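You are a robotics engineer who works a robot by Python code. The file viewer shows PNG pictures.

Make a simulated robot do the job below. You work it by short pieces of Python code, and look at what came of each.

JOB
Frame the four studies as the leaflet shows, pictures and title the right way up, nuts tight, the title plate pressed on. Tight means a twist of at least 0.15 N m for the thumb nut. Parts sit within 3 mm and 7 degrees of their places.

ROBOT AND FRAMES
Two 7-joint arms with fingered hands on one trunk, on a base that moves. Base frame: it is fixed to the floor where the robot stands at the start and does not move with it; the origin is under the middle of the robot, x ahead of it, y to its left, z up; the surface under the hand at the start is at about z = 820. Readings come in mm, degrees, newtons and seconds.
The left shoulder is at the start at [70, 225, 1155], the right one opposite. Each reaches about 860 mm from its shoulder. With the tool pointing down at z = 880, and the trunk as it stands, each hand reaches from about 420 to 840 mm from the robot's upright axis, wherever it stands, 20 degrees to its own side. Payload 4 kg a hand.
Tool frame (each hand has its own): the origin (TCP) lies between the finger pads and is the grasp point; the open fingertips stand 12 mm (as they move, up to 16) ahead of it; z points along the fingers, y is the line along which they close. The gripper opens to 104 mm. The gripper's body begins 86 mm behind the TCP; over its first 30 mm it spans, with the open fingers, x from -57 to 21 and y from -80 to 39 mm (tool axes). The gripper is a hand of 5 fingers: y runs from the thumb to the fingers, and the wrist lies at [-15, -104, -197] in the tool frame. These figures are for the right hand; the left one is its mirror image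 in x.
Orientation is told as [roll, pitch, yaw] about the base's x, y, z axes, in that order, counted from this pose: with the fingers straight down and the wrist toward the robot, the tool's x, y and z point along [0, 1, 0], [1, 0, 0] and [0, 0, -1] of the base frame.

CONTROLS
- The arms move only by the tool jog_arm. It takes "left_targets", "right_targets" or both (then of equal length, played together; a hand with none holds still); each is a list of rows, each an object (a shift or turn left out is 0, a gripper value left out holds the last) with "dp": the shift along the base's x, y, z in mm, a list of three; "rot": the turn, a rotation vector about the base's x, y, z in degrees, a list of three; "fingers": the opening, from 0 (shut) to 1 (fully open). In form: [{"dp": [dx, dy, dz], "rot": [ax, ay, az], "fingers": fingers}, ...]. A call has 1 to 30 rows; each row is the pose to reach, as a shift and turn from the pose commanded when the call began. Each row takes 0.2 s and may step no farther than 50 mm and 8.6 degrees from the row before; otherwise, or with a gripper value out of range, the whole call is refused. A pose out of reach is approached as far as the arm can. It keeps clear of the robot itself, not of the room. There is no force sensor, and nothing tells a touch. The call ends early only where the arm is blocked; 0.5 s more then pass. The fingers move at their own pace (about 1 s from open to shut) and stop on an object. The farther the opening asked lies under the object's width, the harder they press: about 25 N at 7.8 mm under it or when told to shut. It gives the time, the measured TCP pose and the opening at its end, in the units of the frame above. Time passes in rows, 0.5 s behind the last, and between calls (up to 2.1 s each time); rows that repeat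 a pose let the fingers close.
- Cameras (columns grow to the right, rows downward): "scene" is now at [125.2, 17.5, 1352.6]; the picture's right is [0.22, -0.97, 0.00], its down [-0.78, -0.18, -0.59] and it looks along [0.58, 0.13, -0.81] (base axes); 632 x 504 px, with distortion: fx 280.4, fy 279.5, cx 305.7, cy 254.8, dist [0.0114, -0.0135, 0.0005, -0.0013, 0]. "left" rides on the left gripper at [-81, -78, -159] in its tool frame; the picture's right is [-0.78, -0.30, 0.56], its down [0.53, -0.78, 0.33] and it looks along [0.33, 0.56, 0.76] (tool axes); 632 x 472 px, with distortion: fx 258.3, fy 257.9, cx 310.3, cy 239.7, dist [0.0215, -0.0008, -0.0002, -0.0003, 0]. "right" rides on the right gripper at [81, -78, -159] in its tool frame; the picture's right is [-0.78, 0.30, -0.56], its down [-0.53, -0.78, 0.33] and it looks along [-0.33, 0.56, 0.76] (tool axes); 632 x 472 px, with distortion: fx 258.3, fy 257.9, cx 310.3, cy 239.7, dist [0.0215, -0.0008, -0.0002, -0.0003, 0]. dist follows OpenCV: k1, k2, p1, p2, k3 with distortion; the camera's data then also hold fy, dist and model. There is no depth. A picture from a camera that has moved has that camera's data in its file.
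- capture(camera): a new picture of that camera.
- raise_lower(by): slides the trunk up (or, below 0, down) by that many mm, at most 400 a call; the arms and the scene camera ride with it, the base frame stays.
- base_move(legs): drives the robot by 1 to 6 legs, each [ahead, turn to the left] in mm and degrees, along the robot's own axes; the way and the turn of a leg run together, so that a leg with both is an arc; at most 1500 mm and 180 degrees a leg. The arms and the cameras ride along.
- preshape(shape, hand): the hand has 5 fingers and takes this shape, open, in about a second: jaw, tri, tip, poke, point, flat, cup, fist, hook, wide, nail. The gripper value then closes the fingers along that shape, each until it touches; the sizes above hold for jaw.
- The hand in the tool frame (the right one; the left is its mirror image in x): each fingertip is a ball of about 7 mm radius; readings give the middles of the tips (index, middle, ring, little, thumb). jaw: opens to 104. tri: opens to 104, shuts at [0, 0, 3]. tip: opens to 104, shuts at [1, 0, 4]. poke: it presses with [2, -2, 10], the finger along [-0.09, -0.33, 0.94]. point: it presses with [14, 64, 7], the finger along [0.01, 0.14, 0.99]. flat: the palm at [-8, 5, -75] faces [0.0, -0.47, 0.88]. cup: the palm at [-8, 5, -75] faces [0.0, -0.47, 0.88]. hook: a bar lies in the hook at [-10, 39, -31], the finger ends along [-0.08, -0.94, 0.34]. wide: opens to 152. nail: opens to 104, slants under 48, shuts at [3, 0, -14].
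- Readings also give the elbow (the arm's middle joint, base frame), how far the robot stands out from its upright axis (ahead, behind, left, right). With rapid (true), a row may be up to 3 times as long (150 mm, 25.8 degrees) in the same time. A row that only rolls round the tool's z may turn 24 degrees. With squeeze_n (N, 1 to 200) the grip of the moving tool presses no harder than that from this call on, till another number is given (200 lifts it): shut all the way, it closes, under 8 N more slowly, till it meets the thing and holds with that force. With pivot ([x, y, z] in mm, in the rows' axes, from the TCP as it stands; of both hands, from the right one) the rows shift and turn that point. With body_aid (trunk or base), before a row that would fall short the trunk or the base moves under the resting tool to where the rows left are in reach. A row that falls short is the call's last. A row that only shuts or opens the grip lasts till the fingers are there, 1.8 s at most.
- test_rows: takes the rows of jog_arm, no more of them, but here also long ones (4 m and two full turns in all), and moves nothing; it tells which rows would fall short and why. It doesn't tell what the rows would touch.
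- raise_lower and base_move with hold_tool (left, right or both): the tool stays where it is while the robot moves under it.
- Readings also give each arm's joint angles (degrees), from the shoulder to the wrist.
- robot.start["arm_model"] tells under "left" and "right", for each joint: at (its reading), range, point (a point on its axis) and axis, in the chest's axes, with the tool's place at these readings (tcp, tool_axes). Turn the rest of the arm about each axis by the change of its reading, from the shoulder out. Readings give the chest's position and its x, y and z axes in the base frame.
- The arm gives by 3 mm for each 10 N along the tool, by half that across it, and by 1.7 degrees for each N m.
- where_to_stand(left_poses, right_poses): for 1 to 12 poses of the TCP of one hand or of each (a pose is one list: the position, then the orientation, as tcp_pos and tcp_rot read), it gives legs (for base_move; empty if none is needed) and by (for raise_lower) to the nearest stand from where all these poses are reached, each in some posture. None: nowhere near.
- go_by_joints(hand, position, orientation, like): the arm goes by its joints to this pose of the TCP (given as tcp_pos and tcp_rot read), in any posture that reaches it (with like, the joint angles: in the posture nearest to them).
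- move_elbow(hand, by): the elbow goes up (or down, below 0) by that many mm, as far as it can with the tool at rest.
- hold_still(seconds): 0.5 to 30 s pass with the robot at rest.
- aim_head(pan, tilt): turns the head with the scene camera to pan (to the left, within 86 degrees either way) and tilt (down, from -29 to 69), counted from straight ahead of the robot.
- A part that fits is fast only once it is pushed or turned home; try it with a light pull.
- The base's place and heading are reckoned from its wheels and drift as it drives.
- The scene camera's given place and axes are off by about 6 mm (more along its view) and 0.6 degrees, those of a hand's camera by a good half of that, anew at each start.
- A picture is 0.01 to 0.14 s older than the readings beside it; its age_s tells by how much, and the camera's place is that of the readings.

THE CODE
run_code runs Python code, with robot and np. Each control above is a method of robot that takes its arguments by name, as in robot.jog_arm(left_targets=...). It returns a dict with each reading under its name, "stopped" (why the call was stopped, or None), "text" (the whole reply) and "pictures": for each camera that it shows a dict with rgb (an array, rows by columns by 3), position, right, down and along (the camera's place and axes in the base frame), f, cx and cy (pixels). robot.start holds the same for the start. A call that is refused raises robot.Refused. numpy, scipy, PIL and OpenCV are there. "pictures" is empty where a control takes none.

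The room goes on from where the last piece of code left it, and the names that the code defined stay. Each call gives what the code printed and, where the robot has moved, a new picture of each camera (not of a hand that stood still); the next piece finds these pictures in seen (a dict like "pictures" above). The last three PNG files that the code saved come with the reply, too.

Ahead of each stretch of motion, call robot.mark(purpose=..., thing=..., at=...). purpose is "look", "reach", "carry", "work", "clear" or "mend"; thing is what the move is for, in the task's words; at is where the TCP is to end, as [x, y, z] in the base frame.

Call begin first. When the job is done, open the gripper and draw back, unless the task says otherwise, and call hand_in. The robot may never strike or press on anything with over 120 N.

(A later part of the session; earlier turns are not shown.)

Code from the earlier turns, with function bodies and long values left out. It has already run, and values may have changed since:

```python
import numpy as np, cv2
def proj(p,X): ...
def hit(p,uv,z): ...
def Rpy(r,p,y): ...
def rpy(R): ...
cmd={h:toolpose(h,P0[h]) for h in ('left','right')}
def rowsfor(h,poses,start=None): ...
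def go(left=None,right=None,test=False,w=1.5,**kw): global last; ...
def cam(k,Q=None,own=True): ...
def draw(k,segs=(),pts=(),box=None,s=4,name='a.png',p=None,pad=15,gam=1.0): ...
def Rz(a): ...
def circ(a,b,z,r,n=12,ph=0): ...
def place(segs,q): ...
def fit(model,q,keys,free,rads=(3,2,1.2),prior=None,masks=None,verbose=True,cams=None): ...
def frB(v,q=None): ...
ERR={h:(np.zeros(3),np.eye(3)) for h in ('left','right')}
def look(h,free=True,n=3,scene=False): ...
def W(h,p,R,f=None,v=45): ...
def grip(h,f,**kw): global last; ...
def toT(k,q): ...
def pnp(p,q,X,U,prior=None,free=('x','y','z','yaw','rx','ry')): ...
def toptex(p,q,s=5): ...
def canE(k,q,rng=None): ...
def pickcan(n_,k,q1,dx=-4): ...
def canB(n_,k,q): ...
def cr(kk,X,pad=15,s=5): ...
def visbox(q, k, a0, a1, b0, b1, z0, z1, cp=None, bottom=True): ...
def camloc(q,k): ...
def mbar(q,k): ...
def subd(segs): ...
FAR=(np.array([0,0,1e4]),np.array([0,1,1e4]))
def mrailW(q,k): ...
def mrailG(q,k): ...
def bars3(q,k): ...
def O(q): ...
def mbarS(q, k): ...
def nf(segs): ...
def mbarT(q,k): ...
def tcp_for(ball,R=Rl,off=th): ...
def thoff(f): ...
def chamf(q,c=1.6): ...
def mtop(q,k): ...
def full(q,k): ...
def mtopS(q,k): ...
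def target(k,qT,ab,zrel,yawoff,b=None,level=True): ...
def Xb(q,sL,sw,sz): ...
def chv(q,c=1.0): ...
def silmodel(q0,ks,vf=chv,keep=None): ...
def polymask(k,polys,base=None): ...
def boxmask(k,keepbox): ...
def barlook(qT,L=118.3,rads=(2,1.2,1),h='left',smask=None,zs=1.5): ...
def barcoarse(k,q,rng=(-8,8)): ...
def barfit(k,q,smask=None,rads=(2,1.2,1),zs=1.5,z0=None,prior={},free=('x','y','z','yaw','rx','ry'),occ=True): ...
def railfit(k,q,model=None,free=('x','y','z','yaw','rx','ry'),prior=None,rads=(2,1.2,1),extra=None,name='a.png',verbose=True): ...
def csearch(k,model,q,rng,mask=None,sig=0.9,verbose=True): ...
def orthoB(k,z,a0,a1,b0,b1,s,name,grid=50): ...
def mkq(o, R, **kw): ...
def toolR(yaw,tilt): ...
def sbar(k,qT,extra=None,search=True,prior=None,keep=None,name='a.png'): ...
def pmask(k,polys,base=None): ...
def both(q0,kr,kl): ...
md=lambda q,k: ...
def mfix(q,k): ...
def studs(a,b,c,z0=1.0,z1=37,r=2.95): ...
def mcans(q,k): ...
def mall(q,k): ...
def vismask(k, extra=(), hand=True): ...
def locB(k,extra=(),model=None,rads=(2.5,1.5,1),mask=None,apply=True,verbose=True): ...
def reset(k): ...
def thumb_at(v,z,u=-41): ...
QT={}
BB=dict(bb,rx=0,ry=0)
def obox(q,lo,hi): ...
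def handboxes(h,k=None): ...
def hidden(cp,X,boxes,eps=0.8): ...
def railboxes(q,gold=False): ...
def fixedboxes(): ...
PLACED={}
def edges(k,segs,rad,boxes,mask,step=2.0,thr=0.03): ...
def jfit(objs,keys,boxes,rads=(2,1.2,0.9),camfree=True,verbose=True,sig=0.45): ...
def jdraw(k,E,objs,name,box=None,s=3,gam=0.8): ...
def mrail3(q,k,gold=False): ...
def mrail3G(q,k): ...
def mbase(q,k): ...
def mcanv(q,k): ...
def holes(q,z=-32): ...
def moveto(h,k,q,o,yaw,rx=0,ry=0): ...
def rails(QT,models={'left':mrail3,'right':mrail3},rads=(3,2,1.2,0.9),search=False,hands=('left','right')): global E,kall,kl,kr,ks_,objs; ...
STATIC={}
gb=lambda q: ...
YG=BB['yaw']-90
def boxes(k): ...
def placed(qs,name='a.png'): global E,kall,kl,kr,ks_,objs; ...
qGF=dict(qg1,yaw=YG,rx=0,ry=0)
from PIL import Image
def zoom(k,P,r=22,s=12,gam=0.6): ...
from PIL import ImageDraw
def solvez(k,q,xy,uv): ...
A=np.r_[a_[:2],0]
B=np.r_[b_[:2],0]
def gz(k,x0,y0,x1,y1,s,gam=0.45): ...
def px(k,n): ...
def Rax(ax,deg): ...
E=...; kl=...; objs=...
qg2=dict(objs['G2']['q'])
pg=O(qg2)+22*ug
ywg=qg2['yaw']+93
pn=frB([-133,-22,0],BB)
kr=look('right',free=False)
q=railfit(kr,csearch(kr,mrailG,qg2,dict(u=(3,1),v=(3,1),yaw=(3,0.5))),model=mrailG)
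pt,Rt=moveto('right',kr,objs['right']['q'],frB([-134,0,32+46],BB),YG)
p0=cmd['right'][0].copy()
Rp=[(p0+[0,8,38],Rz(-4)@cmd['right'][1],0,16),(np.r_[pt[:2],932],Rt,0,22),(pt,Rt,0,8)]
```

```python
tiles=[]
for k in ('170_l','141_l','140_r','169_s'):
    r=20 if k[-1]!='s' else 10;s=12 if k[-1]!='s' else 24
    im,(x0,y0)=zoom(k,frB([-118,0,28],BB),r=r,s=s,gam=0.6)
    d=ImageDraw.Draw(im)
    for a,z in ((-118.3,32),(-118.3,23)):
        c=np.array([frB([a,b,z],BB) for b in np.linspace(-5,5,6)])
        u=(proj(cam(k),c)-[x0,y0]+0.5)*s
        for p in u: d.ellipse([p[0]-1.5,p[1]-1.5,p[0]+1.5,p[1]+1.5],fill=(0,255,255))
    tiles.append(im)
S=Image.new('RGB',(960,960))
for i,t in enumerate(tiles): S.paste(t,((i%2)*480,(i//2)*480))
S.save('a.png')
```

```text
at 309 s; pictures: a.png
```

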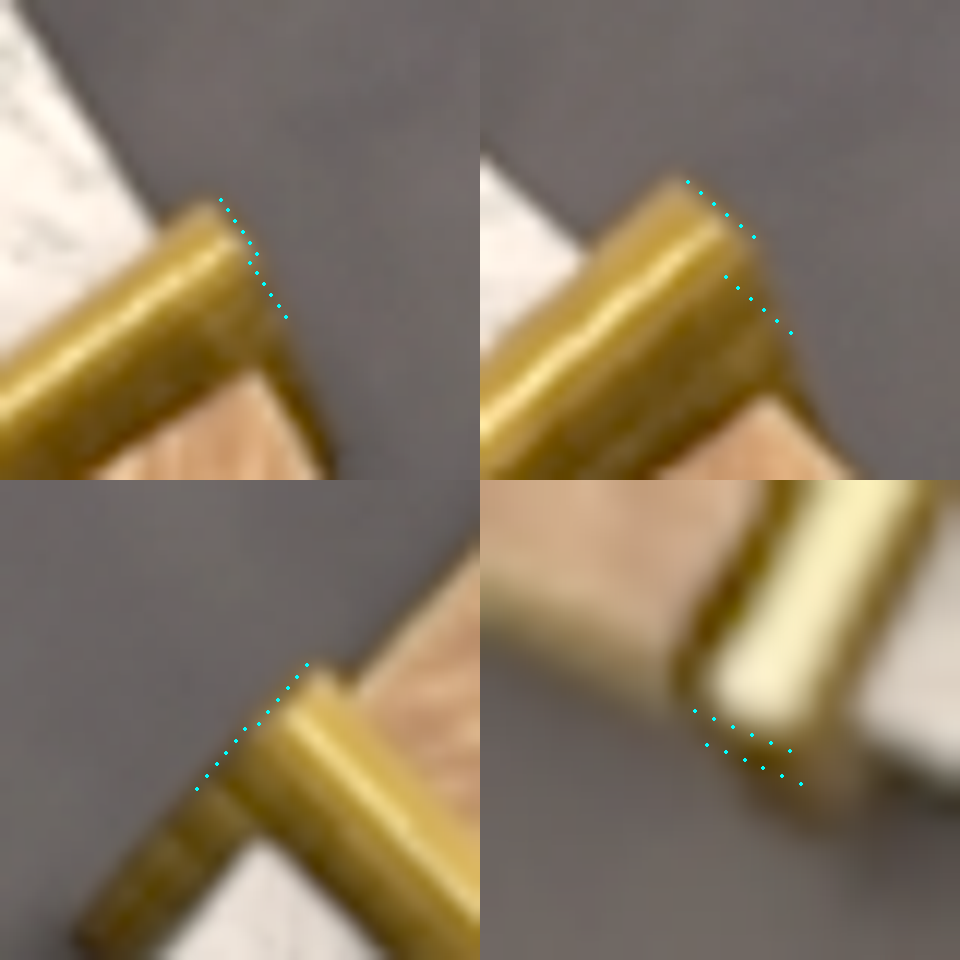

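```python
pt,Rt=moveto('right',kr,objs['right']['q'],frB([-133.4,0,32+35.5],BB),YG);print(pt-cmd['right'][0],rpy(Rt))
go(right=[(pt,Rt,0,3.5)])
rails(QT,models={'right':mrail3G},hands=('right',),search=True)
jdraw(kl,E,objs,'a.png',box=(320,0,520,220),s=5)
```

```text
[ 2.94498697  1.01805641 -9.95730067] [ 1.22036044 -1.37884757 -4.78244134]
right cmd [434.4 137.3 910.1] [ 1.2 -1.4 -4.8] read [433.5, 137.1, 908.9] [1.1, -1.1, -5.0] grip 19.8 q [33.5, -6.4, -91.3, 104.0, -4.9, -112.4, 94.0] t 310.4
173_r tool [433.24 138.04 909.07] [ 1.3  -1.2  -4.95] cmd-meas [ 1.15 -0.71  1.02] [-0.09 -0.17  0.17] tips [[6.4, 17.7, 4.4], [-10.1, 16.6, 4.0], [-27.3, 15.6, 0.4], [-42.8, 14.1, -11.1], [0.1, -19.0, 2.5]] w 19.8
174_l tool [602.24 344.27 961.26] [ -0.     0.03 -94.86] cmd-meas [-1.46 -1.07 -0.27] [0.04 0.07 0.  ] tips [[-5.8, 26.6, 3.8], [10.8, 26.8, 4.4], [27.4, 27.3, 0.1], [41.8, 28.4, -13.6], [-0.1, -28.3, 3.2]] w 38.2
coarse {'v': np.float64(0.0), 'yaw': np.float64(0.5), 'ry': np.float64(0.0)}
174_l [ 1.05  0.12 -0.78 -0.01  0.08 -0.08]
173_r [ 1.15 -1.65  1.16 -0.    0.08 -0.11]
173_s [ 0.7   0.32 -1.08 -0.02 -0.03 -0.06]
board {} {'174_l': (59, 0.15), '173_r': (81, 0.22), '173_s': (11, 0.37)}
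can {} {'174_l': (181, 0.36), '173_r': (114, 0.39), '173_s': (65, 0.41)}
WL {} {'174_l': (460, 0.22), '173_r': (425, 0.29), '173_s': (53, 0.1)}
WR {} {'174_l': (231, 0.21), '173_r': (51, 0.51), '173_s': (224, 0.22)}
GF {} {'174_l': (84, 0.21), '173_r': (308, 0.19), '173_s': (213, 0.14)}
right {'x': (438.77, 0.07), 'y': (158.86, 0.08), 'z': (913.82, 0.1), 'yaw': (-100.04, 0.03), 'rx': (-0.18, 0.13), 'ry': (-0.17, 0.04)} {'174_l': (396, 0.25), '173_r': (757, 0.19), '173_s': (24, 0.15)}
right [[-132.9, 134.1, 49.1], [-133.3, -132.1, 49.9]] {'x': 2.82, 'y': 23.05, 'z': 3.13, 'yaw': -94.97, 'rx': -1.18, 'ry': -1.55}
a.png box (0, 0, 632, 472) scale 2
b.png box (0, 0, 632, 472) scale 2
a.png box (320, 0, 520, 220) scale 5
at 310 s; pictures: scene, right, b.png, a.png
```

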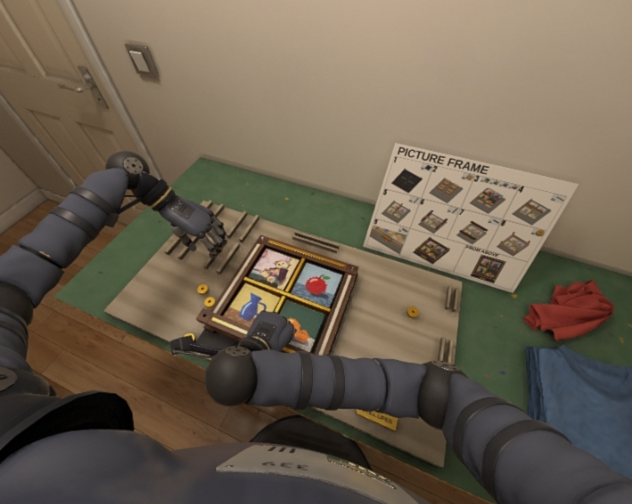

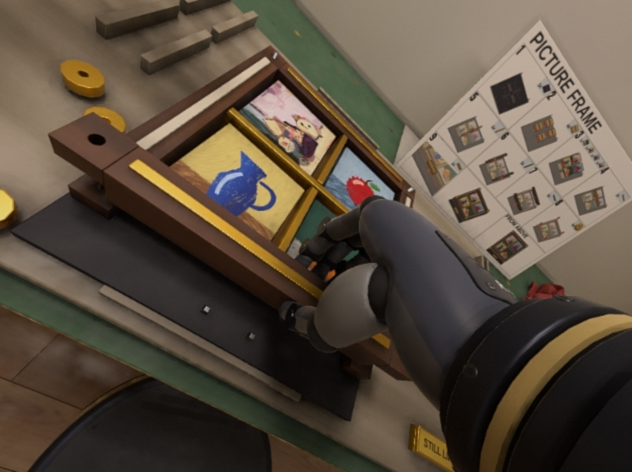

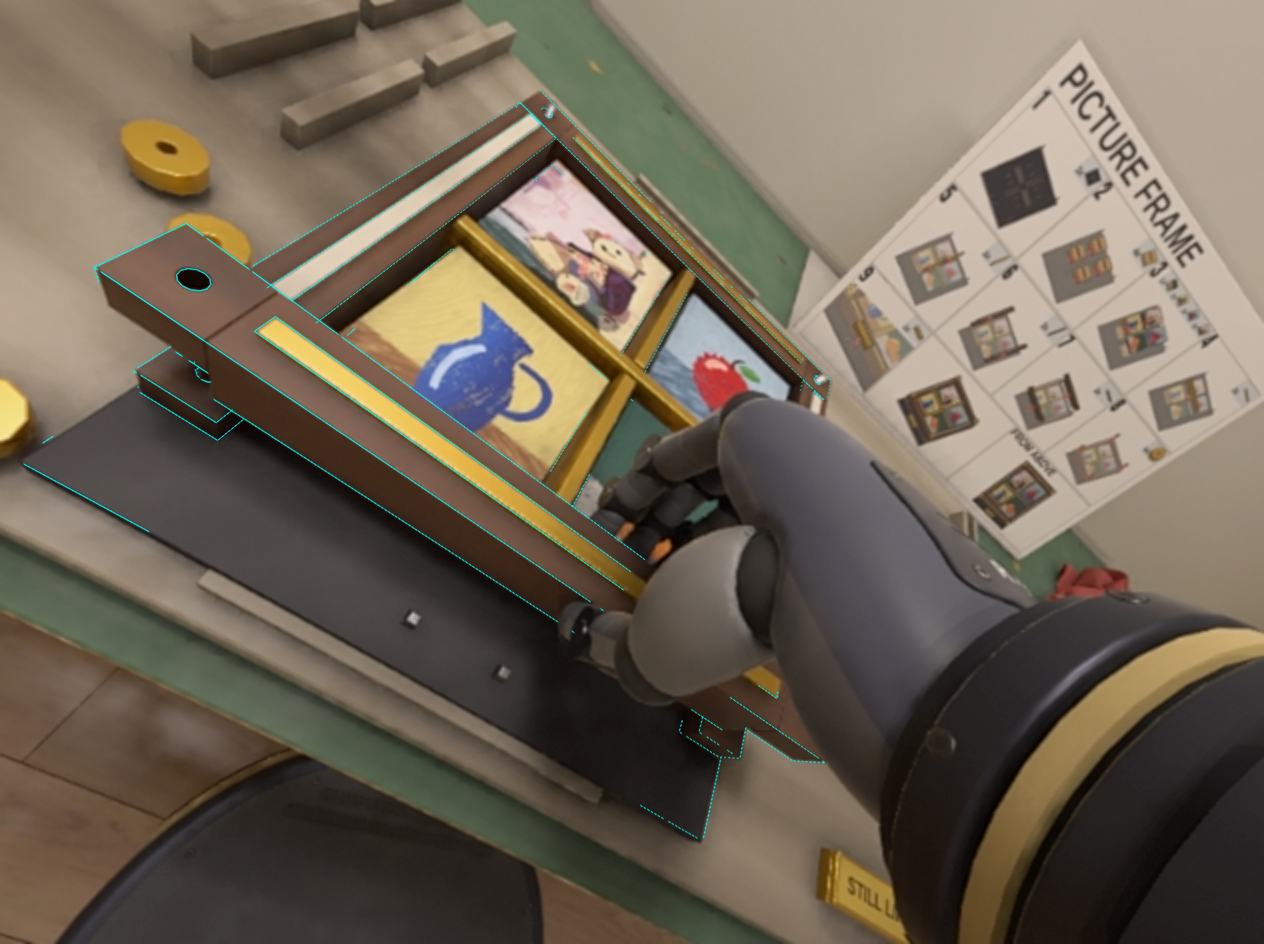

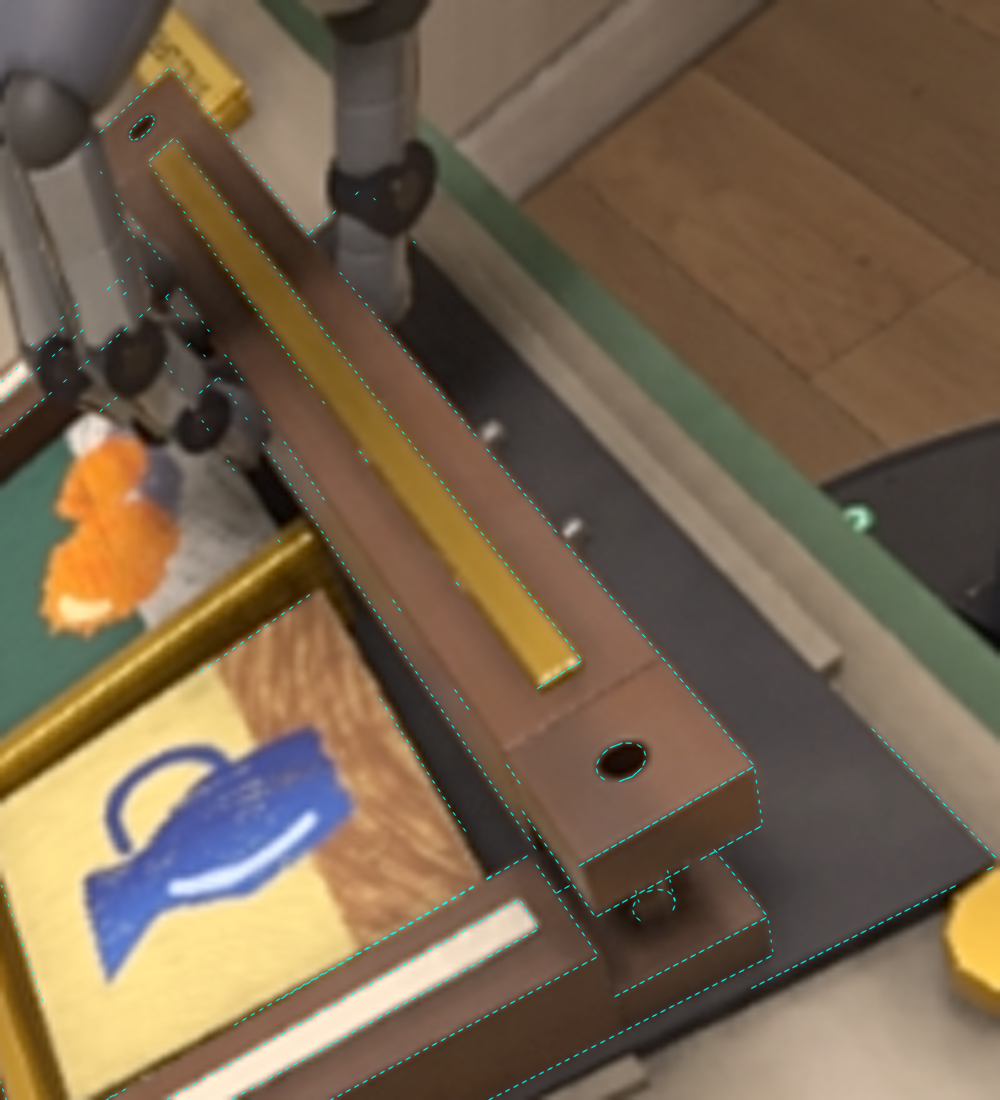

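```python
p=cmd['right'][0]-1.3*B-0.1*A
go(right=[(p+[0,0,-3],cmd['right'][1],0,1.6),(p+[0,0,-20],cmd['right'][1],0,3)])
rails(QT,models={'right':mrail3G},hands=('right',),search=True)
jdraw(kl,E,objs,'a.png',box=(320,0,520,220),s=5)
```

```text
right cmd [434.1 136.1 890.1] [ 1.2 -1.4 -4.8] read [435.2, 136.1, 889.3] [1.1, -1.3, -4.8] grip 19.8 q [32.4, -5.4, -92.3, 102.1, -6.0, -109.6, 94.8] t 312.7
175_r tool [434.39 135.54 890.18] [ 1.19 -1.25 -4.79] cmd-meas [-0.32  0.52 -0.1 ] [ 0.02 -0.13  0.01] tips [[6.4, 17.7, 4.4], [-10.1, 16.6, 4.0], [-27.3, 15.6, 0.4], [-42.8, 14.1, -11.1], [0.1, -19.0, 2.5]] w 19.8
176_l tool [602.24 344.26 961.27] [ -0.     0.02 -94.86] cmd-meas [-1.45 -1.06 -0.28] [0.04 0.07 0.01] tips [[-5.8, 26.6, 3.8], [10.8, 26.8, 4.4], [27.4, 27.3, 0.1], [41.8, 28.4, -13.6], [-0.1, -28.3, 3.2]] w 38.2
coarse {'v': np.float64(0.0), 'yaw': np.float64(0.0), 'ry': np.float64(0.0)}
176_l [ 1.25 -0.12 -0.46  0.03  0.12 -0.07]
175_r [-0.34 -0.89  1.72 -0.01  0.03 -0.14]
175_s [ 0.27  0.46 -0.96 -0.02 -0.04 -0.09]
board {} {'176_l': (60, 0.18), '175_r': (79, 0.2), '175_s': (13, 0.5)}
can {} {'176_l': (184, 0.35), '175_r': (112, 0.4), '175_s': (81, 0.37)}
WL {} {'176_l': (435, 0.23), '175_r': (444, 0.33), '175_s': (77, 0.11)}
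WR {} {'176_l': (208, 0.23), '175_r': (68, 0.3), '175_s': (232, 0.21)}
GF {} {'176_l': (85, 0.19), '175_r': (375, 0.27), '175_s': (213, 0.14)}
right {'x': (438.45, 0.07), 'y': (156.84, 0.08), 'z': (895.63, 0.11), 'yaw': (-99.92, 0.03), 'rx': (0.07, 0.13), 'ry': (-0.03, 0.05)} {'176_l': (426, 0.32), '175_r': (765, 0.18), '175_s': (32, 0.47)}
right [[-133.0, 132.1, 31.3], [-132.9, -134.1, 31.4]] {'x': 2.83, 'y': 22.8, 'z': 3.22, 'yaw': -94.99, 'rx': -1.04, 'ry': -1.32}
a.png box (0, 0, 632, 472) scale 2
b.png box (0, 0, 632, 472) scale 2
a.png box (320, 0, 520, 220) scale 5
at 313 s; pictures: scene, right, b.png, a.png
```

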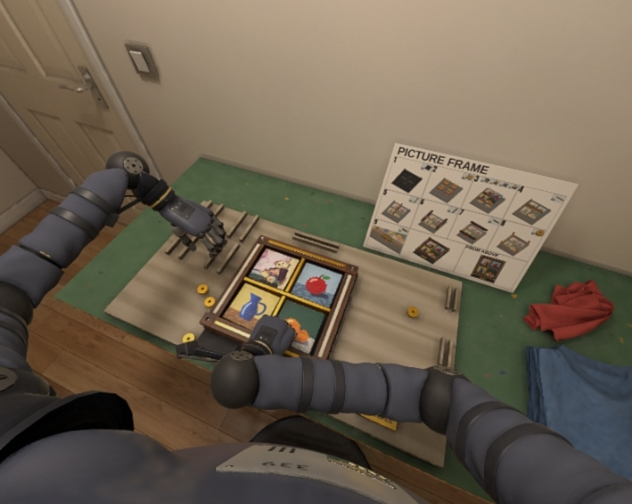

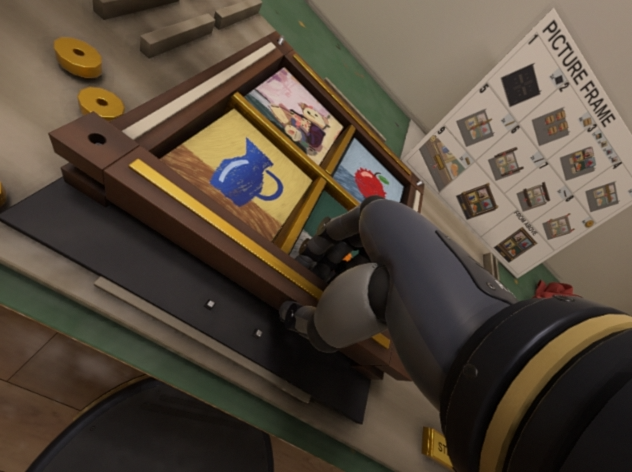

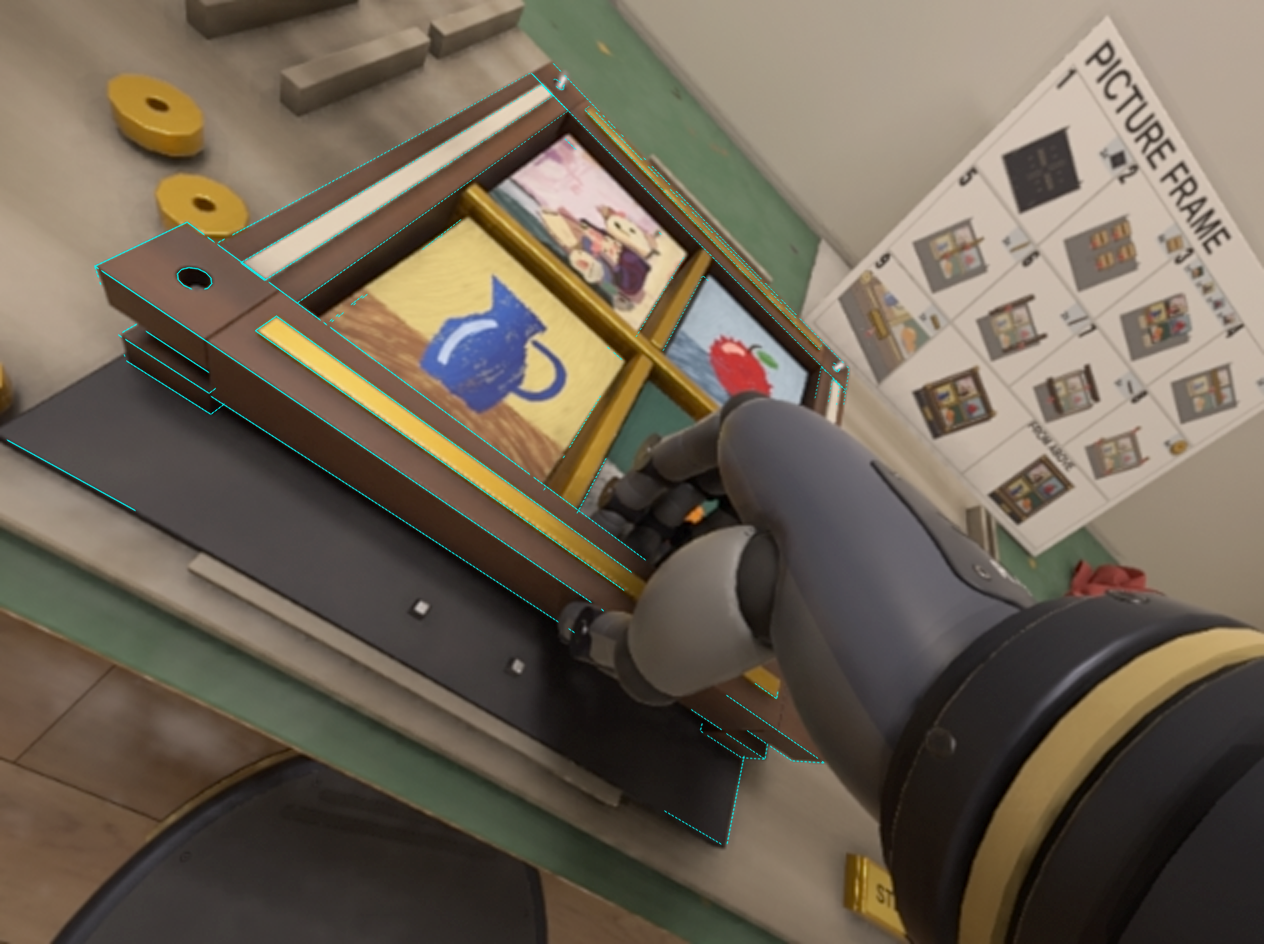

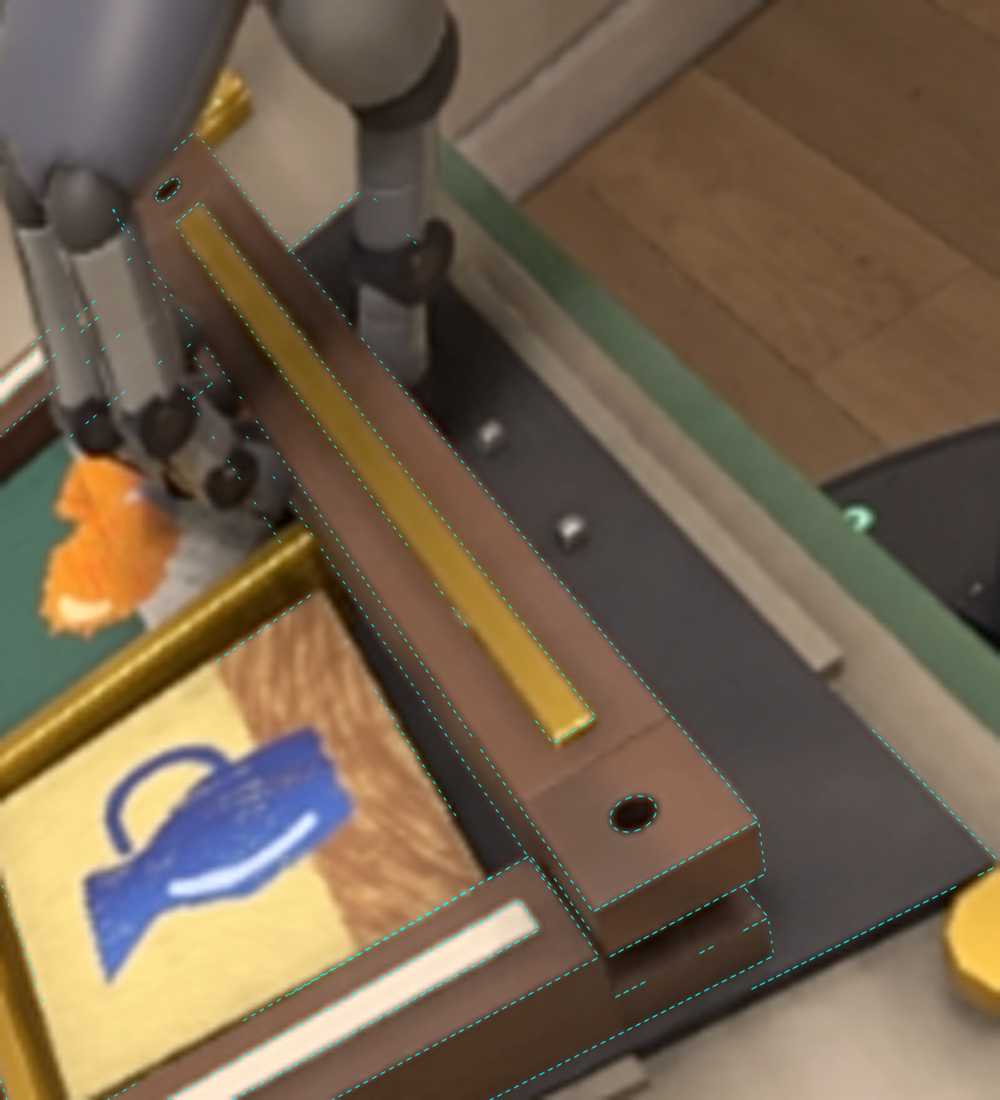

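```python
p=cmd['right'][0]+0.3*B
go(right=[(p+[0,0,-7.5],cmd['right'][1],0,2.5)])
rails(QT,models={'right':mrail3G},hands=('right',),search=False)
hh=holes(objs['right']['q'],-17)
if hh[:,2].max()<27:
    robot.mark(purpose='clear',thing='near gold-striped rail',at=[float(v) for v in cmd['right'][0]])
    grip('right',0.42)
    qGN=dict(qGF);qGN.update(zip('xyz',frB([-133,0,33.2],BB)))
    placed({'GN':qGN})
```

```text
right cmd [434.1 136.4 882.6] [ 1.2 -1.4 -4.8] read [434.0, 136.9, 883.7] [1.1, -1.4, -4.8] grip 19.8 q [29.7, -5.2, -91.0, 101.1, -9.0, -108.3, 92.8] t 314.1
177_r tool [432.48 136.6  882.75] [ 1.16 -1.41 -4.88] cmd-meas [ 1.64 -0.25 -0.16] [0.06 0.02 0.1 ] tips [[6.4, 17.7, 4.4], [-10.1, 16.6, 4.0], [-27.3, 15.6, 0.4], [-42.8, 14.1, -11.1], [0.1, -19.0, 2.5]] w 19.8
178_l tool [602.33 344.13 961.18] [  0.     0.02 -94.87] cmd-meas [-1.54 -0.93 -0.19] [0.04 0.08 0.02] tips [[-5.8, 26.6, 3.8], [10.8, 26.8, 4.4], [27.4, 27.3, 0.1], [41.8, 28.4, -13.6], [-0.1, -28.3, 3.2]] w 38.2
178_l [ 1.25 -0.22 -0.6   0.    0.13 -0.07]
177_r [ 1.5  -1.59  2.19  0.03  0.12 -0.07]
177_s [ 0.29  0.5  -1.05 -0.04 -0.04 -0.07]
board {} {'178_l': (58, 0.41), '177_r': (76, 0.19), '177_s': (11, 0.61)}
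can {} {'178_l': (180, 0.37), '177_r': (114, 0.33), '177_s': (85, 0.26)}
WL {} {'178_l': (439, 0.23), '177_r': (427, 0.34), '177_s': (89, 0.09)}
WR {} {'178_l': (214, 0.22), '177_r': (70, 0.23), '177_s': (245, 0.22)}
GF {} {'178_l': (85, 0.2), '177_r': (342, 0.22), '177_s': (211, 0.13)}
right {'x': (438.28, 0.07), 'y': (157.32, 0.08), 'z': (888.43, 0.12), 'yaw': (-100.1, 0.03), 'rx': (0.79, 0.14), 'ry': (-0.24, 0.05)} {'178_l': (422, 0.27), '177_r': (780, 0.22), '177_s': (36, 0.25)}
right [[-132.7, 132.5, 23.6], [-133.4, -133.7, 24.7]] {'x': 2.88, 'y': 22.71, 'z': 3.17, 'yaw': -95.14, 'rx': -0.38, 'ry': -1.54}
a.png box (0, 0, 632, 472) scale 2
b.png box (0, 0, 632, 472) scale 2
right grip 49.7 [[6.4, 35.5, 4.0], [-11.2, 32.7, 2.5], [-26.2, 29.1, 0.3], [-43.2, 30.1, -12.4], [0.9, -30.4, 2.8]] [433.3, 136.2, 884.3] None t 315.7
179_r tool [431.61 136.65 882.77] [ 1.25 -1.5  -4.93] cmd-meas [ 2.51 -0.3  -0.19] [-0.02  0.13  0.14] tips [[6.4, 35.5, 4.0], [-11.2, 32.7, 2.5], [-26.2, 29.1, 0.3], [-43.2, 30.1, -12.4], [0.9, -30.4, 2.8]] w 49.7
180_l tool [601.23 345.8  960.34] [  0.01  -0.02 -94.81] cmd-meas [-0.45 -2.6   0.65] [ 0.08  0.08 -0.05] tips [[-5.8, 26.6, 3.8], [10.8, 26.8, 4.4], [27.4, 27.3, 0.1], [41.8, 28.4, -13.6], [-0.1, -28.3, 3.2]] w 38.2
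180_l [ 1.7  -1.97  0.07  0.03  0.08 -0.08]
179_r [ 1.28 -1.61  2.3   0.04  0.07  0.03]
179_s [ 0.32  0.62 -1.03 -0.04 -0.04 -0.08]
board {} {'180_l': (69, 0.45), '179_r': (83, 0.19), '179_s': (13, 0.45)}
can {} {'180_l': (171, 0.37), '179_r': (175, 0.39), '179_s': (85, 0.46)}
WL {} {'180_l': (431, 0.2), '179_r': (465, 0.3), '179_s': (90, 0.07)}
WR {} {'180_l': (207, 0.21), '179_r': (55, 0.26), '179_s': (246, 0.22)}
GF {} {'180_l': (84, 0.19), '179_r': (337, 0.26), '179_s': (213, 0.13)}
GN {'x': (438.3, 0.07), 'y': (156.78, 0.08), 'z': (880.18, 0.11), 'yaw': (-100.02, 0.03), 'rx': (-0.23, 0.13), 'ry': (0.11, 0.05)} {'180_l': (426, 0.26), '179_r': (735, 0.16), '179_s': (38, 0.22)}
GN [[-133.0, 132.1, 33.1], [-133.3, -134.1, 32.6]]
a.png box (0, 0, 632, 472) scale 2
b.png box (0, 0, 632, 472) scale 2
at 316 s; pictures: scene, right, a.png, b.png
```

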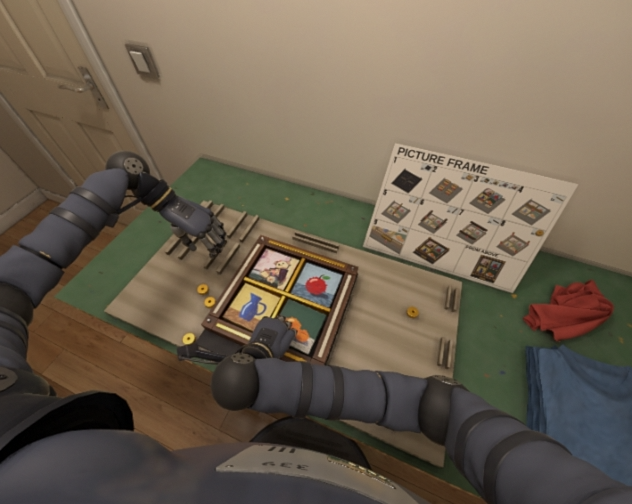

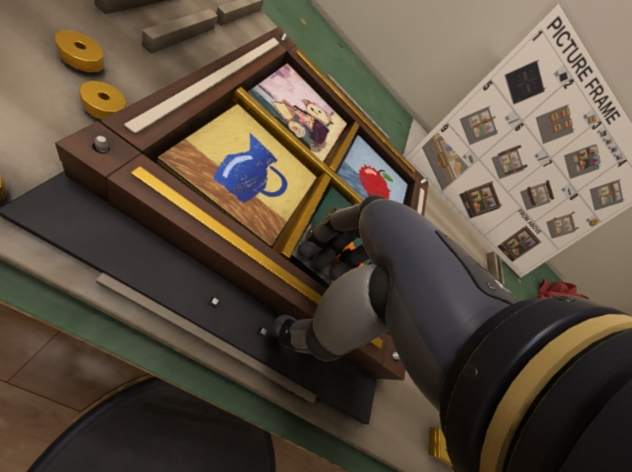

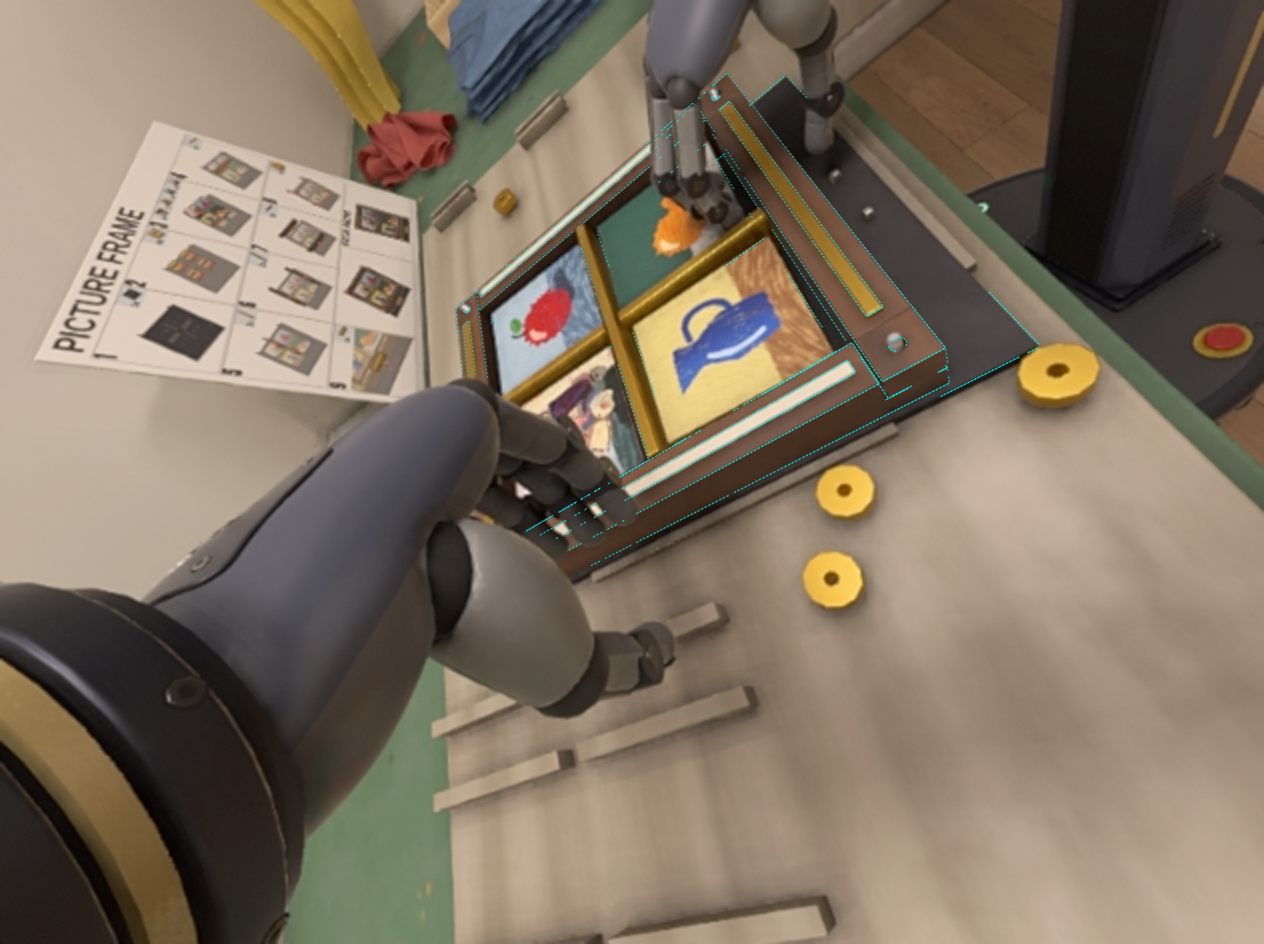

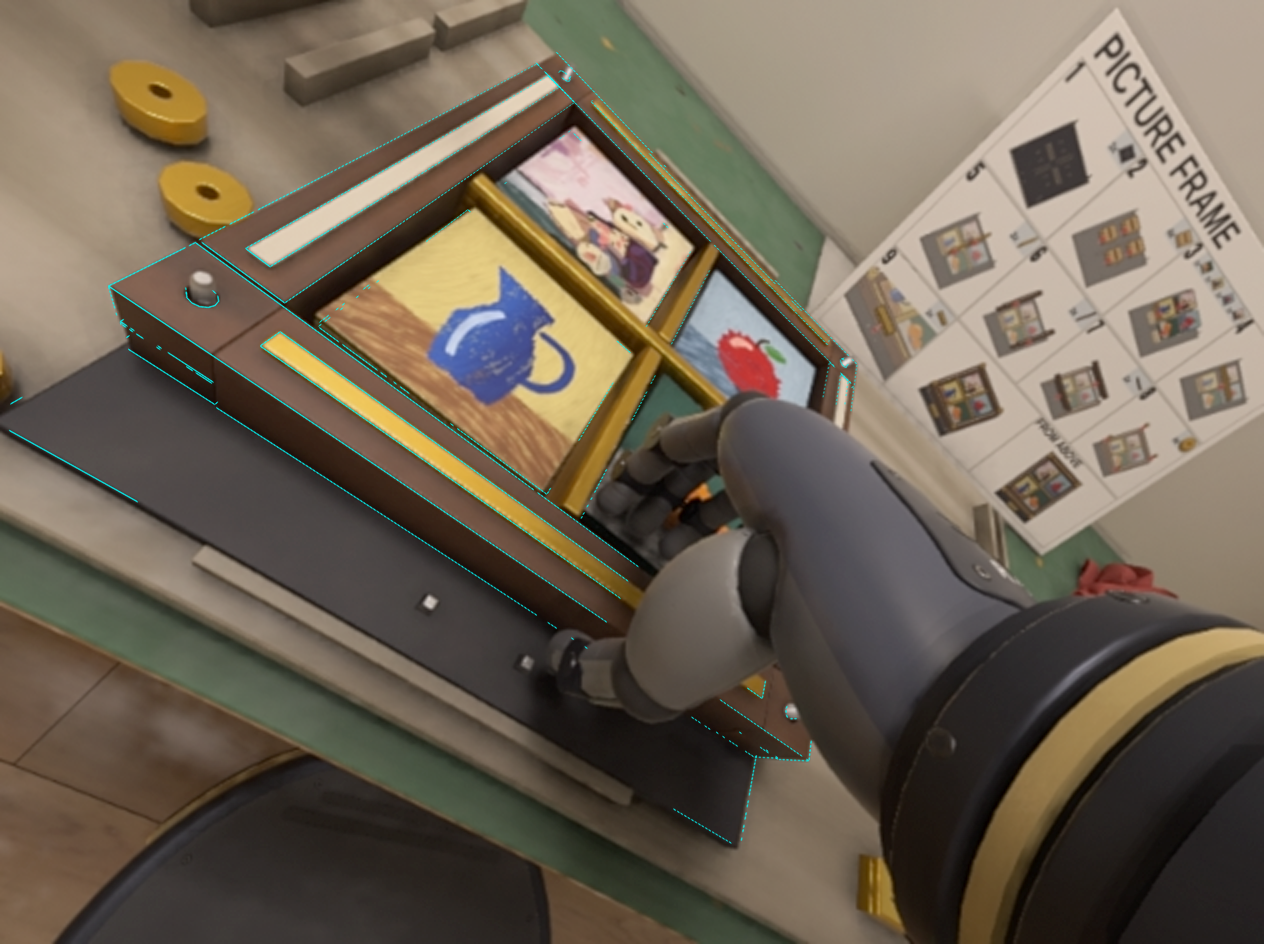

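```python
qGN=dict(objs['GN']['q'],rx=0,ry=0,z=880.3);PLACED['GN']=railboxes(qGN,True);STATIC['GN']=dict(model=mrail3G,q=qGN,w=0.7)
S=Image.new('RGB',(1440,960))
for i,(k,P) in enumerate((('179_r',(551,356,846)),('179_r',(520,323,846)),('171_r',(420,332,846)),('141_l',(551,356,846)),('180_l',(420,332,846)),('144_r',(604,-184,846)))):
    im,_=zoom(k,np.array(P,float),r=30,s=8,gam=0.8);S.paste(im,((i%3)*480,(i//3)*480))
S.save('a.png')
```

```text
at 316 s; pictures: a.png
```

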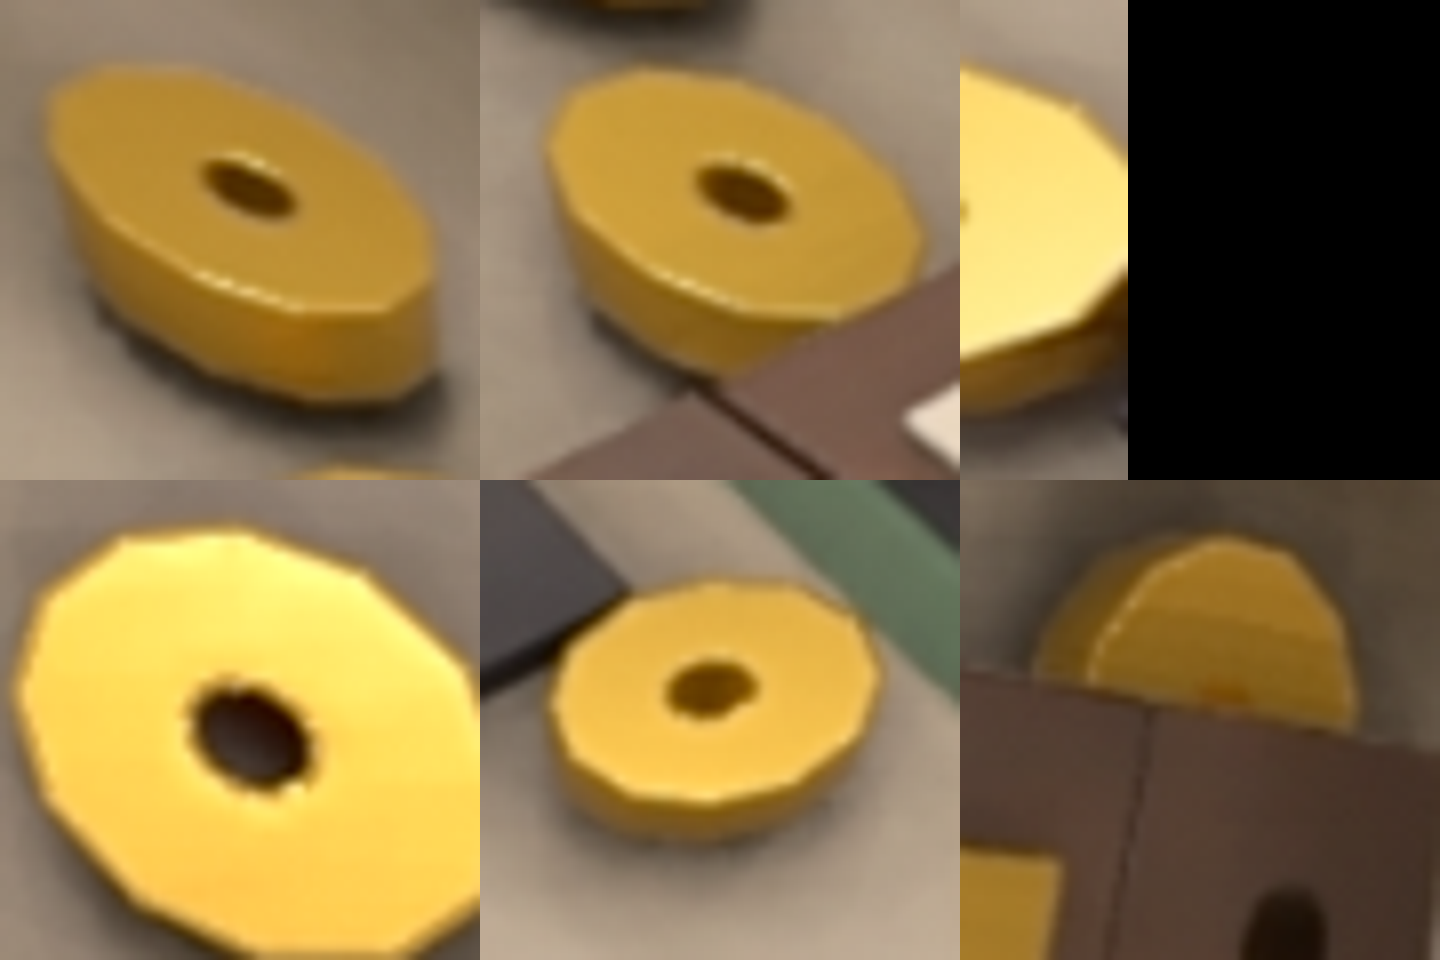

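```python
def mnut(q,k):
    c=camloc(q,k);Rn=q.get('Rn',14.0);Tn=q.get('Tn',10.0)
    t=np.radians(np.arange(13)*30.);V=np.c_[Rn*np.cos(t),Rn*np.sin(t),np.zeros(13)];s=[]
    for i in range(12):
        s.append((V[i],V[i+1]));m=(V[i]+V[i+1])/2;n=m/np.linalg.norm(m)
        s.append((V[i]-[0,0,Tn],V[i+1]-[0,0,Tn]) if (c-m)@n>0.25*np.linalg.norm((c-m)[:2]) else FAR)
    return s+circ(0,0,0,q.get('rh',3.1))
NUT={}
def nutsearch(k,q):
    q=csearch(k,mnut,q,dict(u=(3,1),v=(3,1),yaw=(12.5,5)),verbose=False);return csearch(k,mnut,q,dict(u=(1,.5),v=(1,.5),yaw=(4,2)),verbose=False)
for n,xy,keys in (('n1',(551,356),['141_l','179_r','171_r','180_l','139_l']),('n2',(520,323),['141_l','179_r','180_l','139_l']),('n3',(420,332),['180_l','143_l','142_r','140_r','133_l'])):
    q=nutsearch(keys[0],dict(x=xy[0],y=xy[1],z=852,yaw=0,rx=0,ry=0,Rn=14,Tn=10,rh=3.1))
    q=fit(mnut,q,keys,('x','y','z','yaw'),rads=(3,2),verbose=False)
    NUT[n]=fit(mnut,q,keys,('x','y','z','yaw','Rn','Tn','rh'),rads=(2,1.2,1))
draw('179_r',nf(place(mnut(NUT['n1'],'179_r'),NUT['n1']))+nf(place(mnut(NUT['n2'],'179_r'),NUT['n2'])),name='a.png',s=8)
draw('140_r',nf(place(mnut(NUT['n3'],'140_r'),NUT['n3'])),name='b.png',s=10)
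```

```text
{'x': (551.54, 0.03), 'y': (356.37, 0.03), 'z': (852.22, 0.08), 'yaw': (15.72, 0.75), 'Rn': (13.68, 0.02), 'Tn': (10.02, 0.16), 'rh': (3.5, 0.05)} {'141_l': (78, 0.24), '179_r': (49, 0.4), '171_r': (38, 0.41), '180_l': (21, 0.4), '139_l': (72, 0.23)}
{'x': (520.82, 0.04), 'y': (322.42, 0.0), 'z': (852.29, 0.08), 'yaw': (5.44, 1.1), 'Rn': (13.84, 0.03), 'Tn': (10.02, 0.23), 'rh': (3.27, 0.07)} {'141_l': (62, 0.32), '179_r': (56, 0.37), '180_l': (25, 0.56), '139_l': (61, 0.43)}
{'x': (420.64, 0.08), 'y': (330.64, 0.06), 'z': (853.04, 0.13), 'yaw': (20.24, 1.56), 'Rn': (13.66, 0.05), 'Tn': (10.02, 0.2), 'rh': (3.55, 0.08)} {'180_l': (53, 0.26), '143_l': (54, 0.18), '142_r': (0, None), '140_r': (26, 0.24), '133_l': (29, 0.23)}
a.png box [38, 14, 140, 135] scale 9
b.png box [263, 25, 314, 80] scale 10
at 316 s; pictures: a.png, b.png
```

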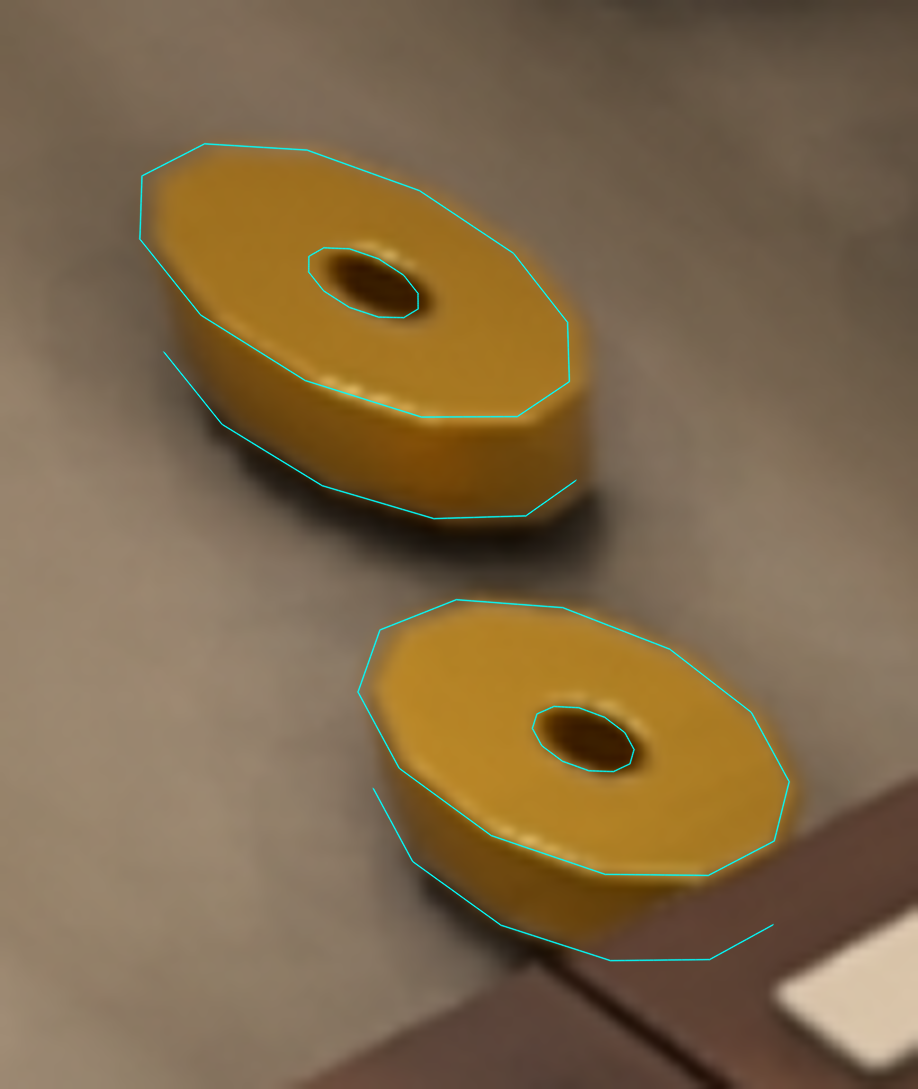

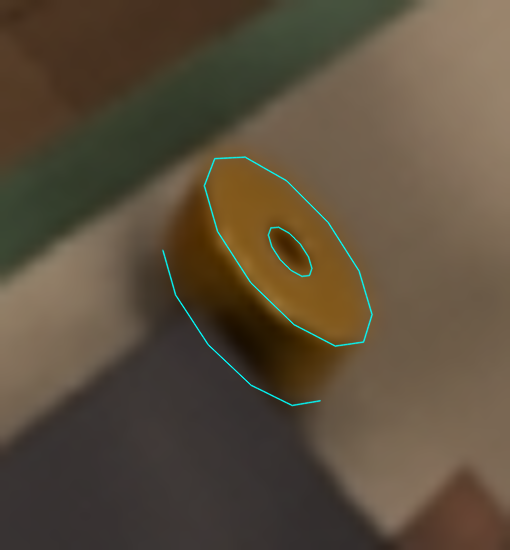

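```python
for k in ('180_l','179_s'):
    uv=np.array({'180_l':(252.2,98.5),'179_s':(412.5,311.5)}[k]);print(k,hit(cam(k),uv,852.3).round(1))
for uv in ((357,303),(363,311),(376,345),(379,352)): print('rest end',[hit(cam('180_l'),np.array(uv,float),z).round(1) for z in (850,)])
ST={'NL':(-133,133),'FL':(133,133),'NR':(-133,-133),'FR':(133,-133)}
SP={n:frB([a,b,33.1],BB) for n,(a,b) in ST.items()};print({n:p.round(1) for n,p in SP.items()})
def sweep(h,n,y0,y1,via=()):
    p=SP[n];way=[(cmd[h][0]+[0,0,40],cmd[h][1],None,45)]+list(via)+[W(h,[p[0],p[1],930],y0,None,45),W(h,[p[0],p[1],900],y0,None,45)]
    poses=[(w[0],w[1]) for w in way];ys=np.arange(y0-10,y1-1,-10)
    poses+=[W(h,[p[0],p[1],900],y)[:2] for y in ys]
    t=robot.test_rows(**{h+'_targets':rowsfor(h,poses)})['text'].split('\n')[0]
    print(h,n,y0,y1,'first sweep row',len(way)+1,'->',t[:230])
for a in (('right','FR',120,-40),('right','FR',105,-30),('right','NR',120,-30),('left','NL',30,-120),('left','NL',20,-110),('left','FL',30,-110),('left','NR',0,-130)): sweep(*a)
```

```text
180_l [ 600.1 -180.2  852.3]
179_s [ 603.2 -183.6  852.3]
rest end [array([611. , 334.4, 850. ])]
rest end [array([609.3, 345.2, 850. ])]
rest end [array([614.2, 380.1, 850. ])]
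rest end [array([614.9, 386.8, 850. ])]
{'NL': array([461.6, 288.8, 880.4]), 'FL': array([723.6, 242.8, 880.4]), 'NR': array([415.6,  26.8, 880.4]), 'FR': array([677.6, -19.2, 880.4])}
right FR 120 -40 first sweep row 4 -> every row is in reach
right FR 105 -30 first sweep row 4 -> every row is in reach
right NR 120 -30 first sweep row 4 -> every row is in reach
left NL 30 -120 first sweep row 4 -> every row is in reach
left NL 20 -110 first sweep row 4 -> every row is in reach
left FL 30 -110 first sweep row 4 -> every row is in reach
left NR 0 -130 first sweep row 4 -> left hand would fall short: row 2, 3, 4, 5, 6, 7, 8, 9, 10, 11, 12, 13 (row 2: the arm would meet the other arm; short by 89.0 mm and 23.0 degrees; another posture of the arm reaches the last pose; with body_aid the robot looks fo
at 316 s; pictures: scene
```

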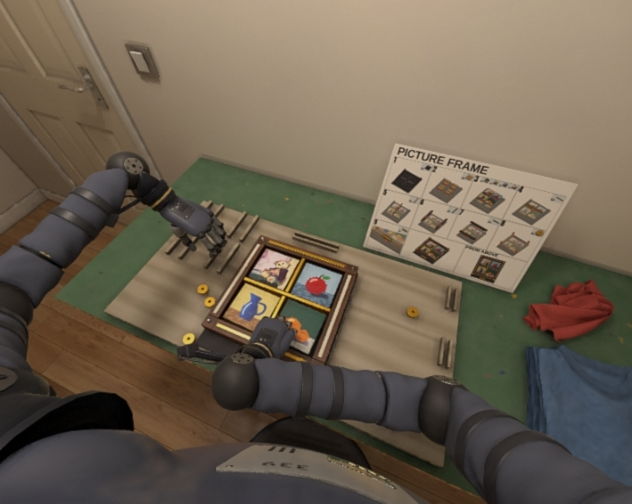

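```python
NUT['n4']=dict(NUT['n1'],x=602.5,y=-182.5,z=852.3)
OFF={'right':np.array([-2.3,-0.8,0]),'left':np.array([2.3,-0.8,0])}
def over(h,xy,z,yaw,f=None,v=45,off=None):
    Rr=Rpy(0,0,yaw);o=OFF[h] if off is None else off
    return W(h,np.r_[xy[0],xy[1],z]-Rr@o,Rr,f,v)
ERR['right']=(np.array([0.4,1.2,-0.8]),np.eye(3));ERR['left']=(np.array([-1.0,-1.8,0.3]),np.eye(3))
Rp=[(cmd['right'][0]+[0,0,38],cmd['right'][1],0.42,22),W('right',[520,-30,940],50,0.39,45),over('right',O(NUT['n4']),880,108,0.36,40)]
Lp=[W('left',[598,350,958],-80,0.38,20),W('left',[570,358,930],-25,0.38,45),over('left',O(NUT['n1']),880,12,0.38,30)]
if go(left=Lp,right=Rp,test=True):
    robot.mark(purpose='reach',thing='thumb nuts',at=[602.5,-182.5,853.])
    go(left=Lp,right=Rp)
    kr=look('right',scene=True);kl=look('left');ks_=kr[:-1]+'s'
```

```text
18 rows: every row is in reach
left cmd [551.8 352.5 880.3] [-0.  0. 12.] read [553.0, 355.0, 880.9] [0.2, -0.3, 11.9] grip 38.5 q [-16.1, 43.8, -3.1, 119.2, 18.2, -63.4, 38.6] t 319.7
right cmd [ 600.5 -181.2  879.2] [  0.   0. 108.] read [600.6, -182.2, 878.8] [0.1, -0.4, 107.8] grip 38.1 q [62.7, 45.6, -90.0, 82.6, 113.4, -59.7, -86.1] t 319.7
181_r tool [ 601.34 -182.42  878.86] [  0.16  -0.5  107.8 ] cmd-meas [-0.88  1.17  0.34] [-0.42 -0.3   0.2 ] tips [[6.8, 25.8, 3.9], [-11.0, 26.0, 4.1], [-27.1, 26.2, -0.1], [-42.4, 28.3, -12.7], [0.4, -26.3, 3.2]] w 38.1
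182_l tool [552.34 354.8  878.74] [ 0.03 -0.21 12.07] cmd-meas [-0.54 -2.31  1.56] [-0.08  0.2  -0.07] tips [[-5.8, 26.6, 3.8], [10.8, 26.8, 4.4], [27.4, 27.3, 0.1], [41.8, 28.4, -13.6], [-0.1, -28.3, 3.2]] w 38.5
at 320 s; pictures: scene, right, left
```

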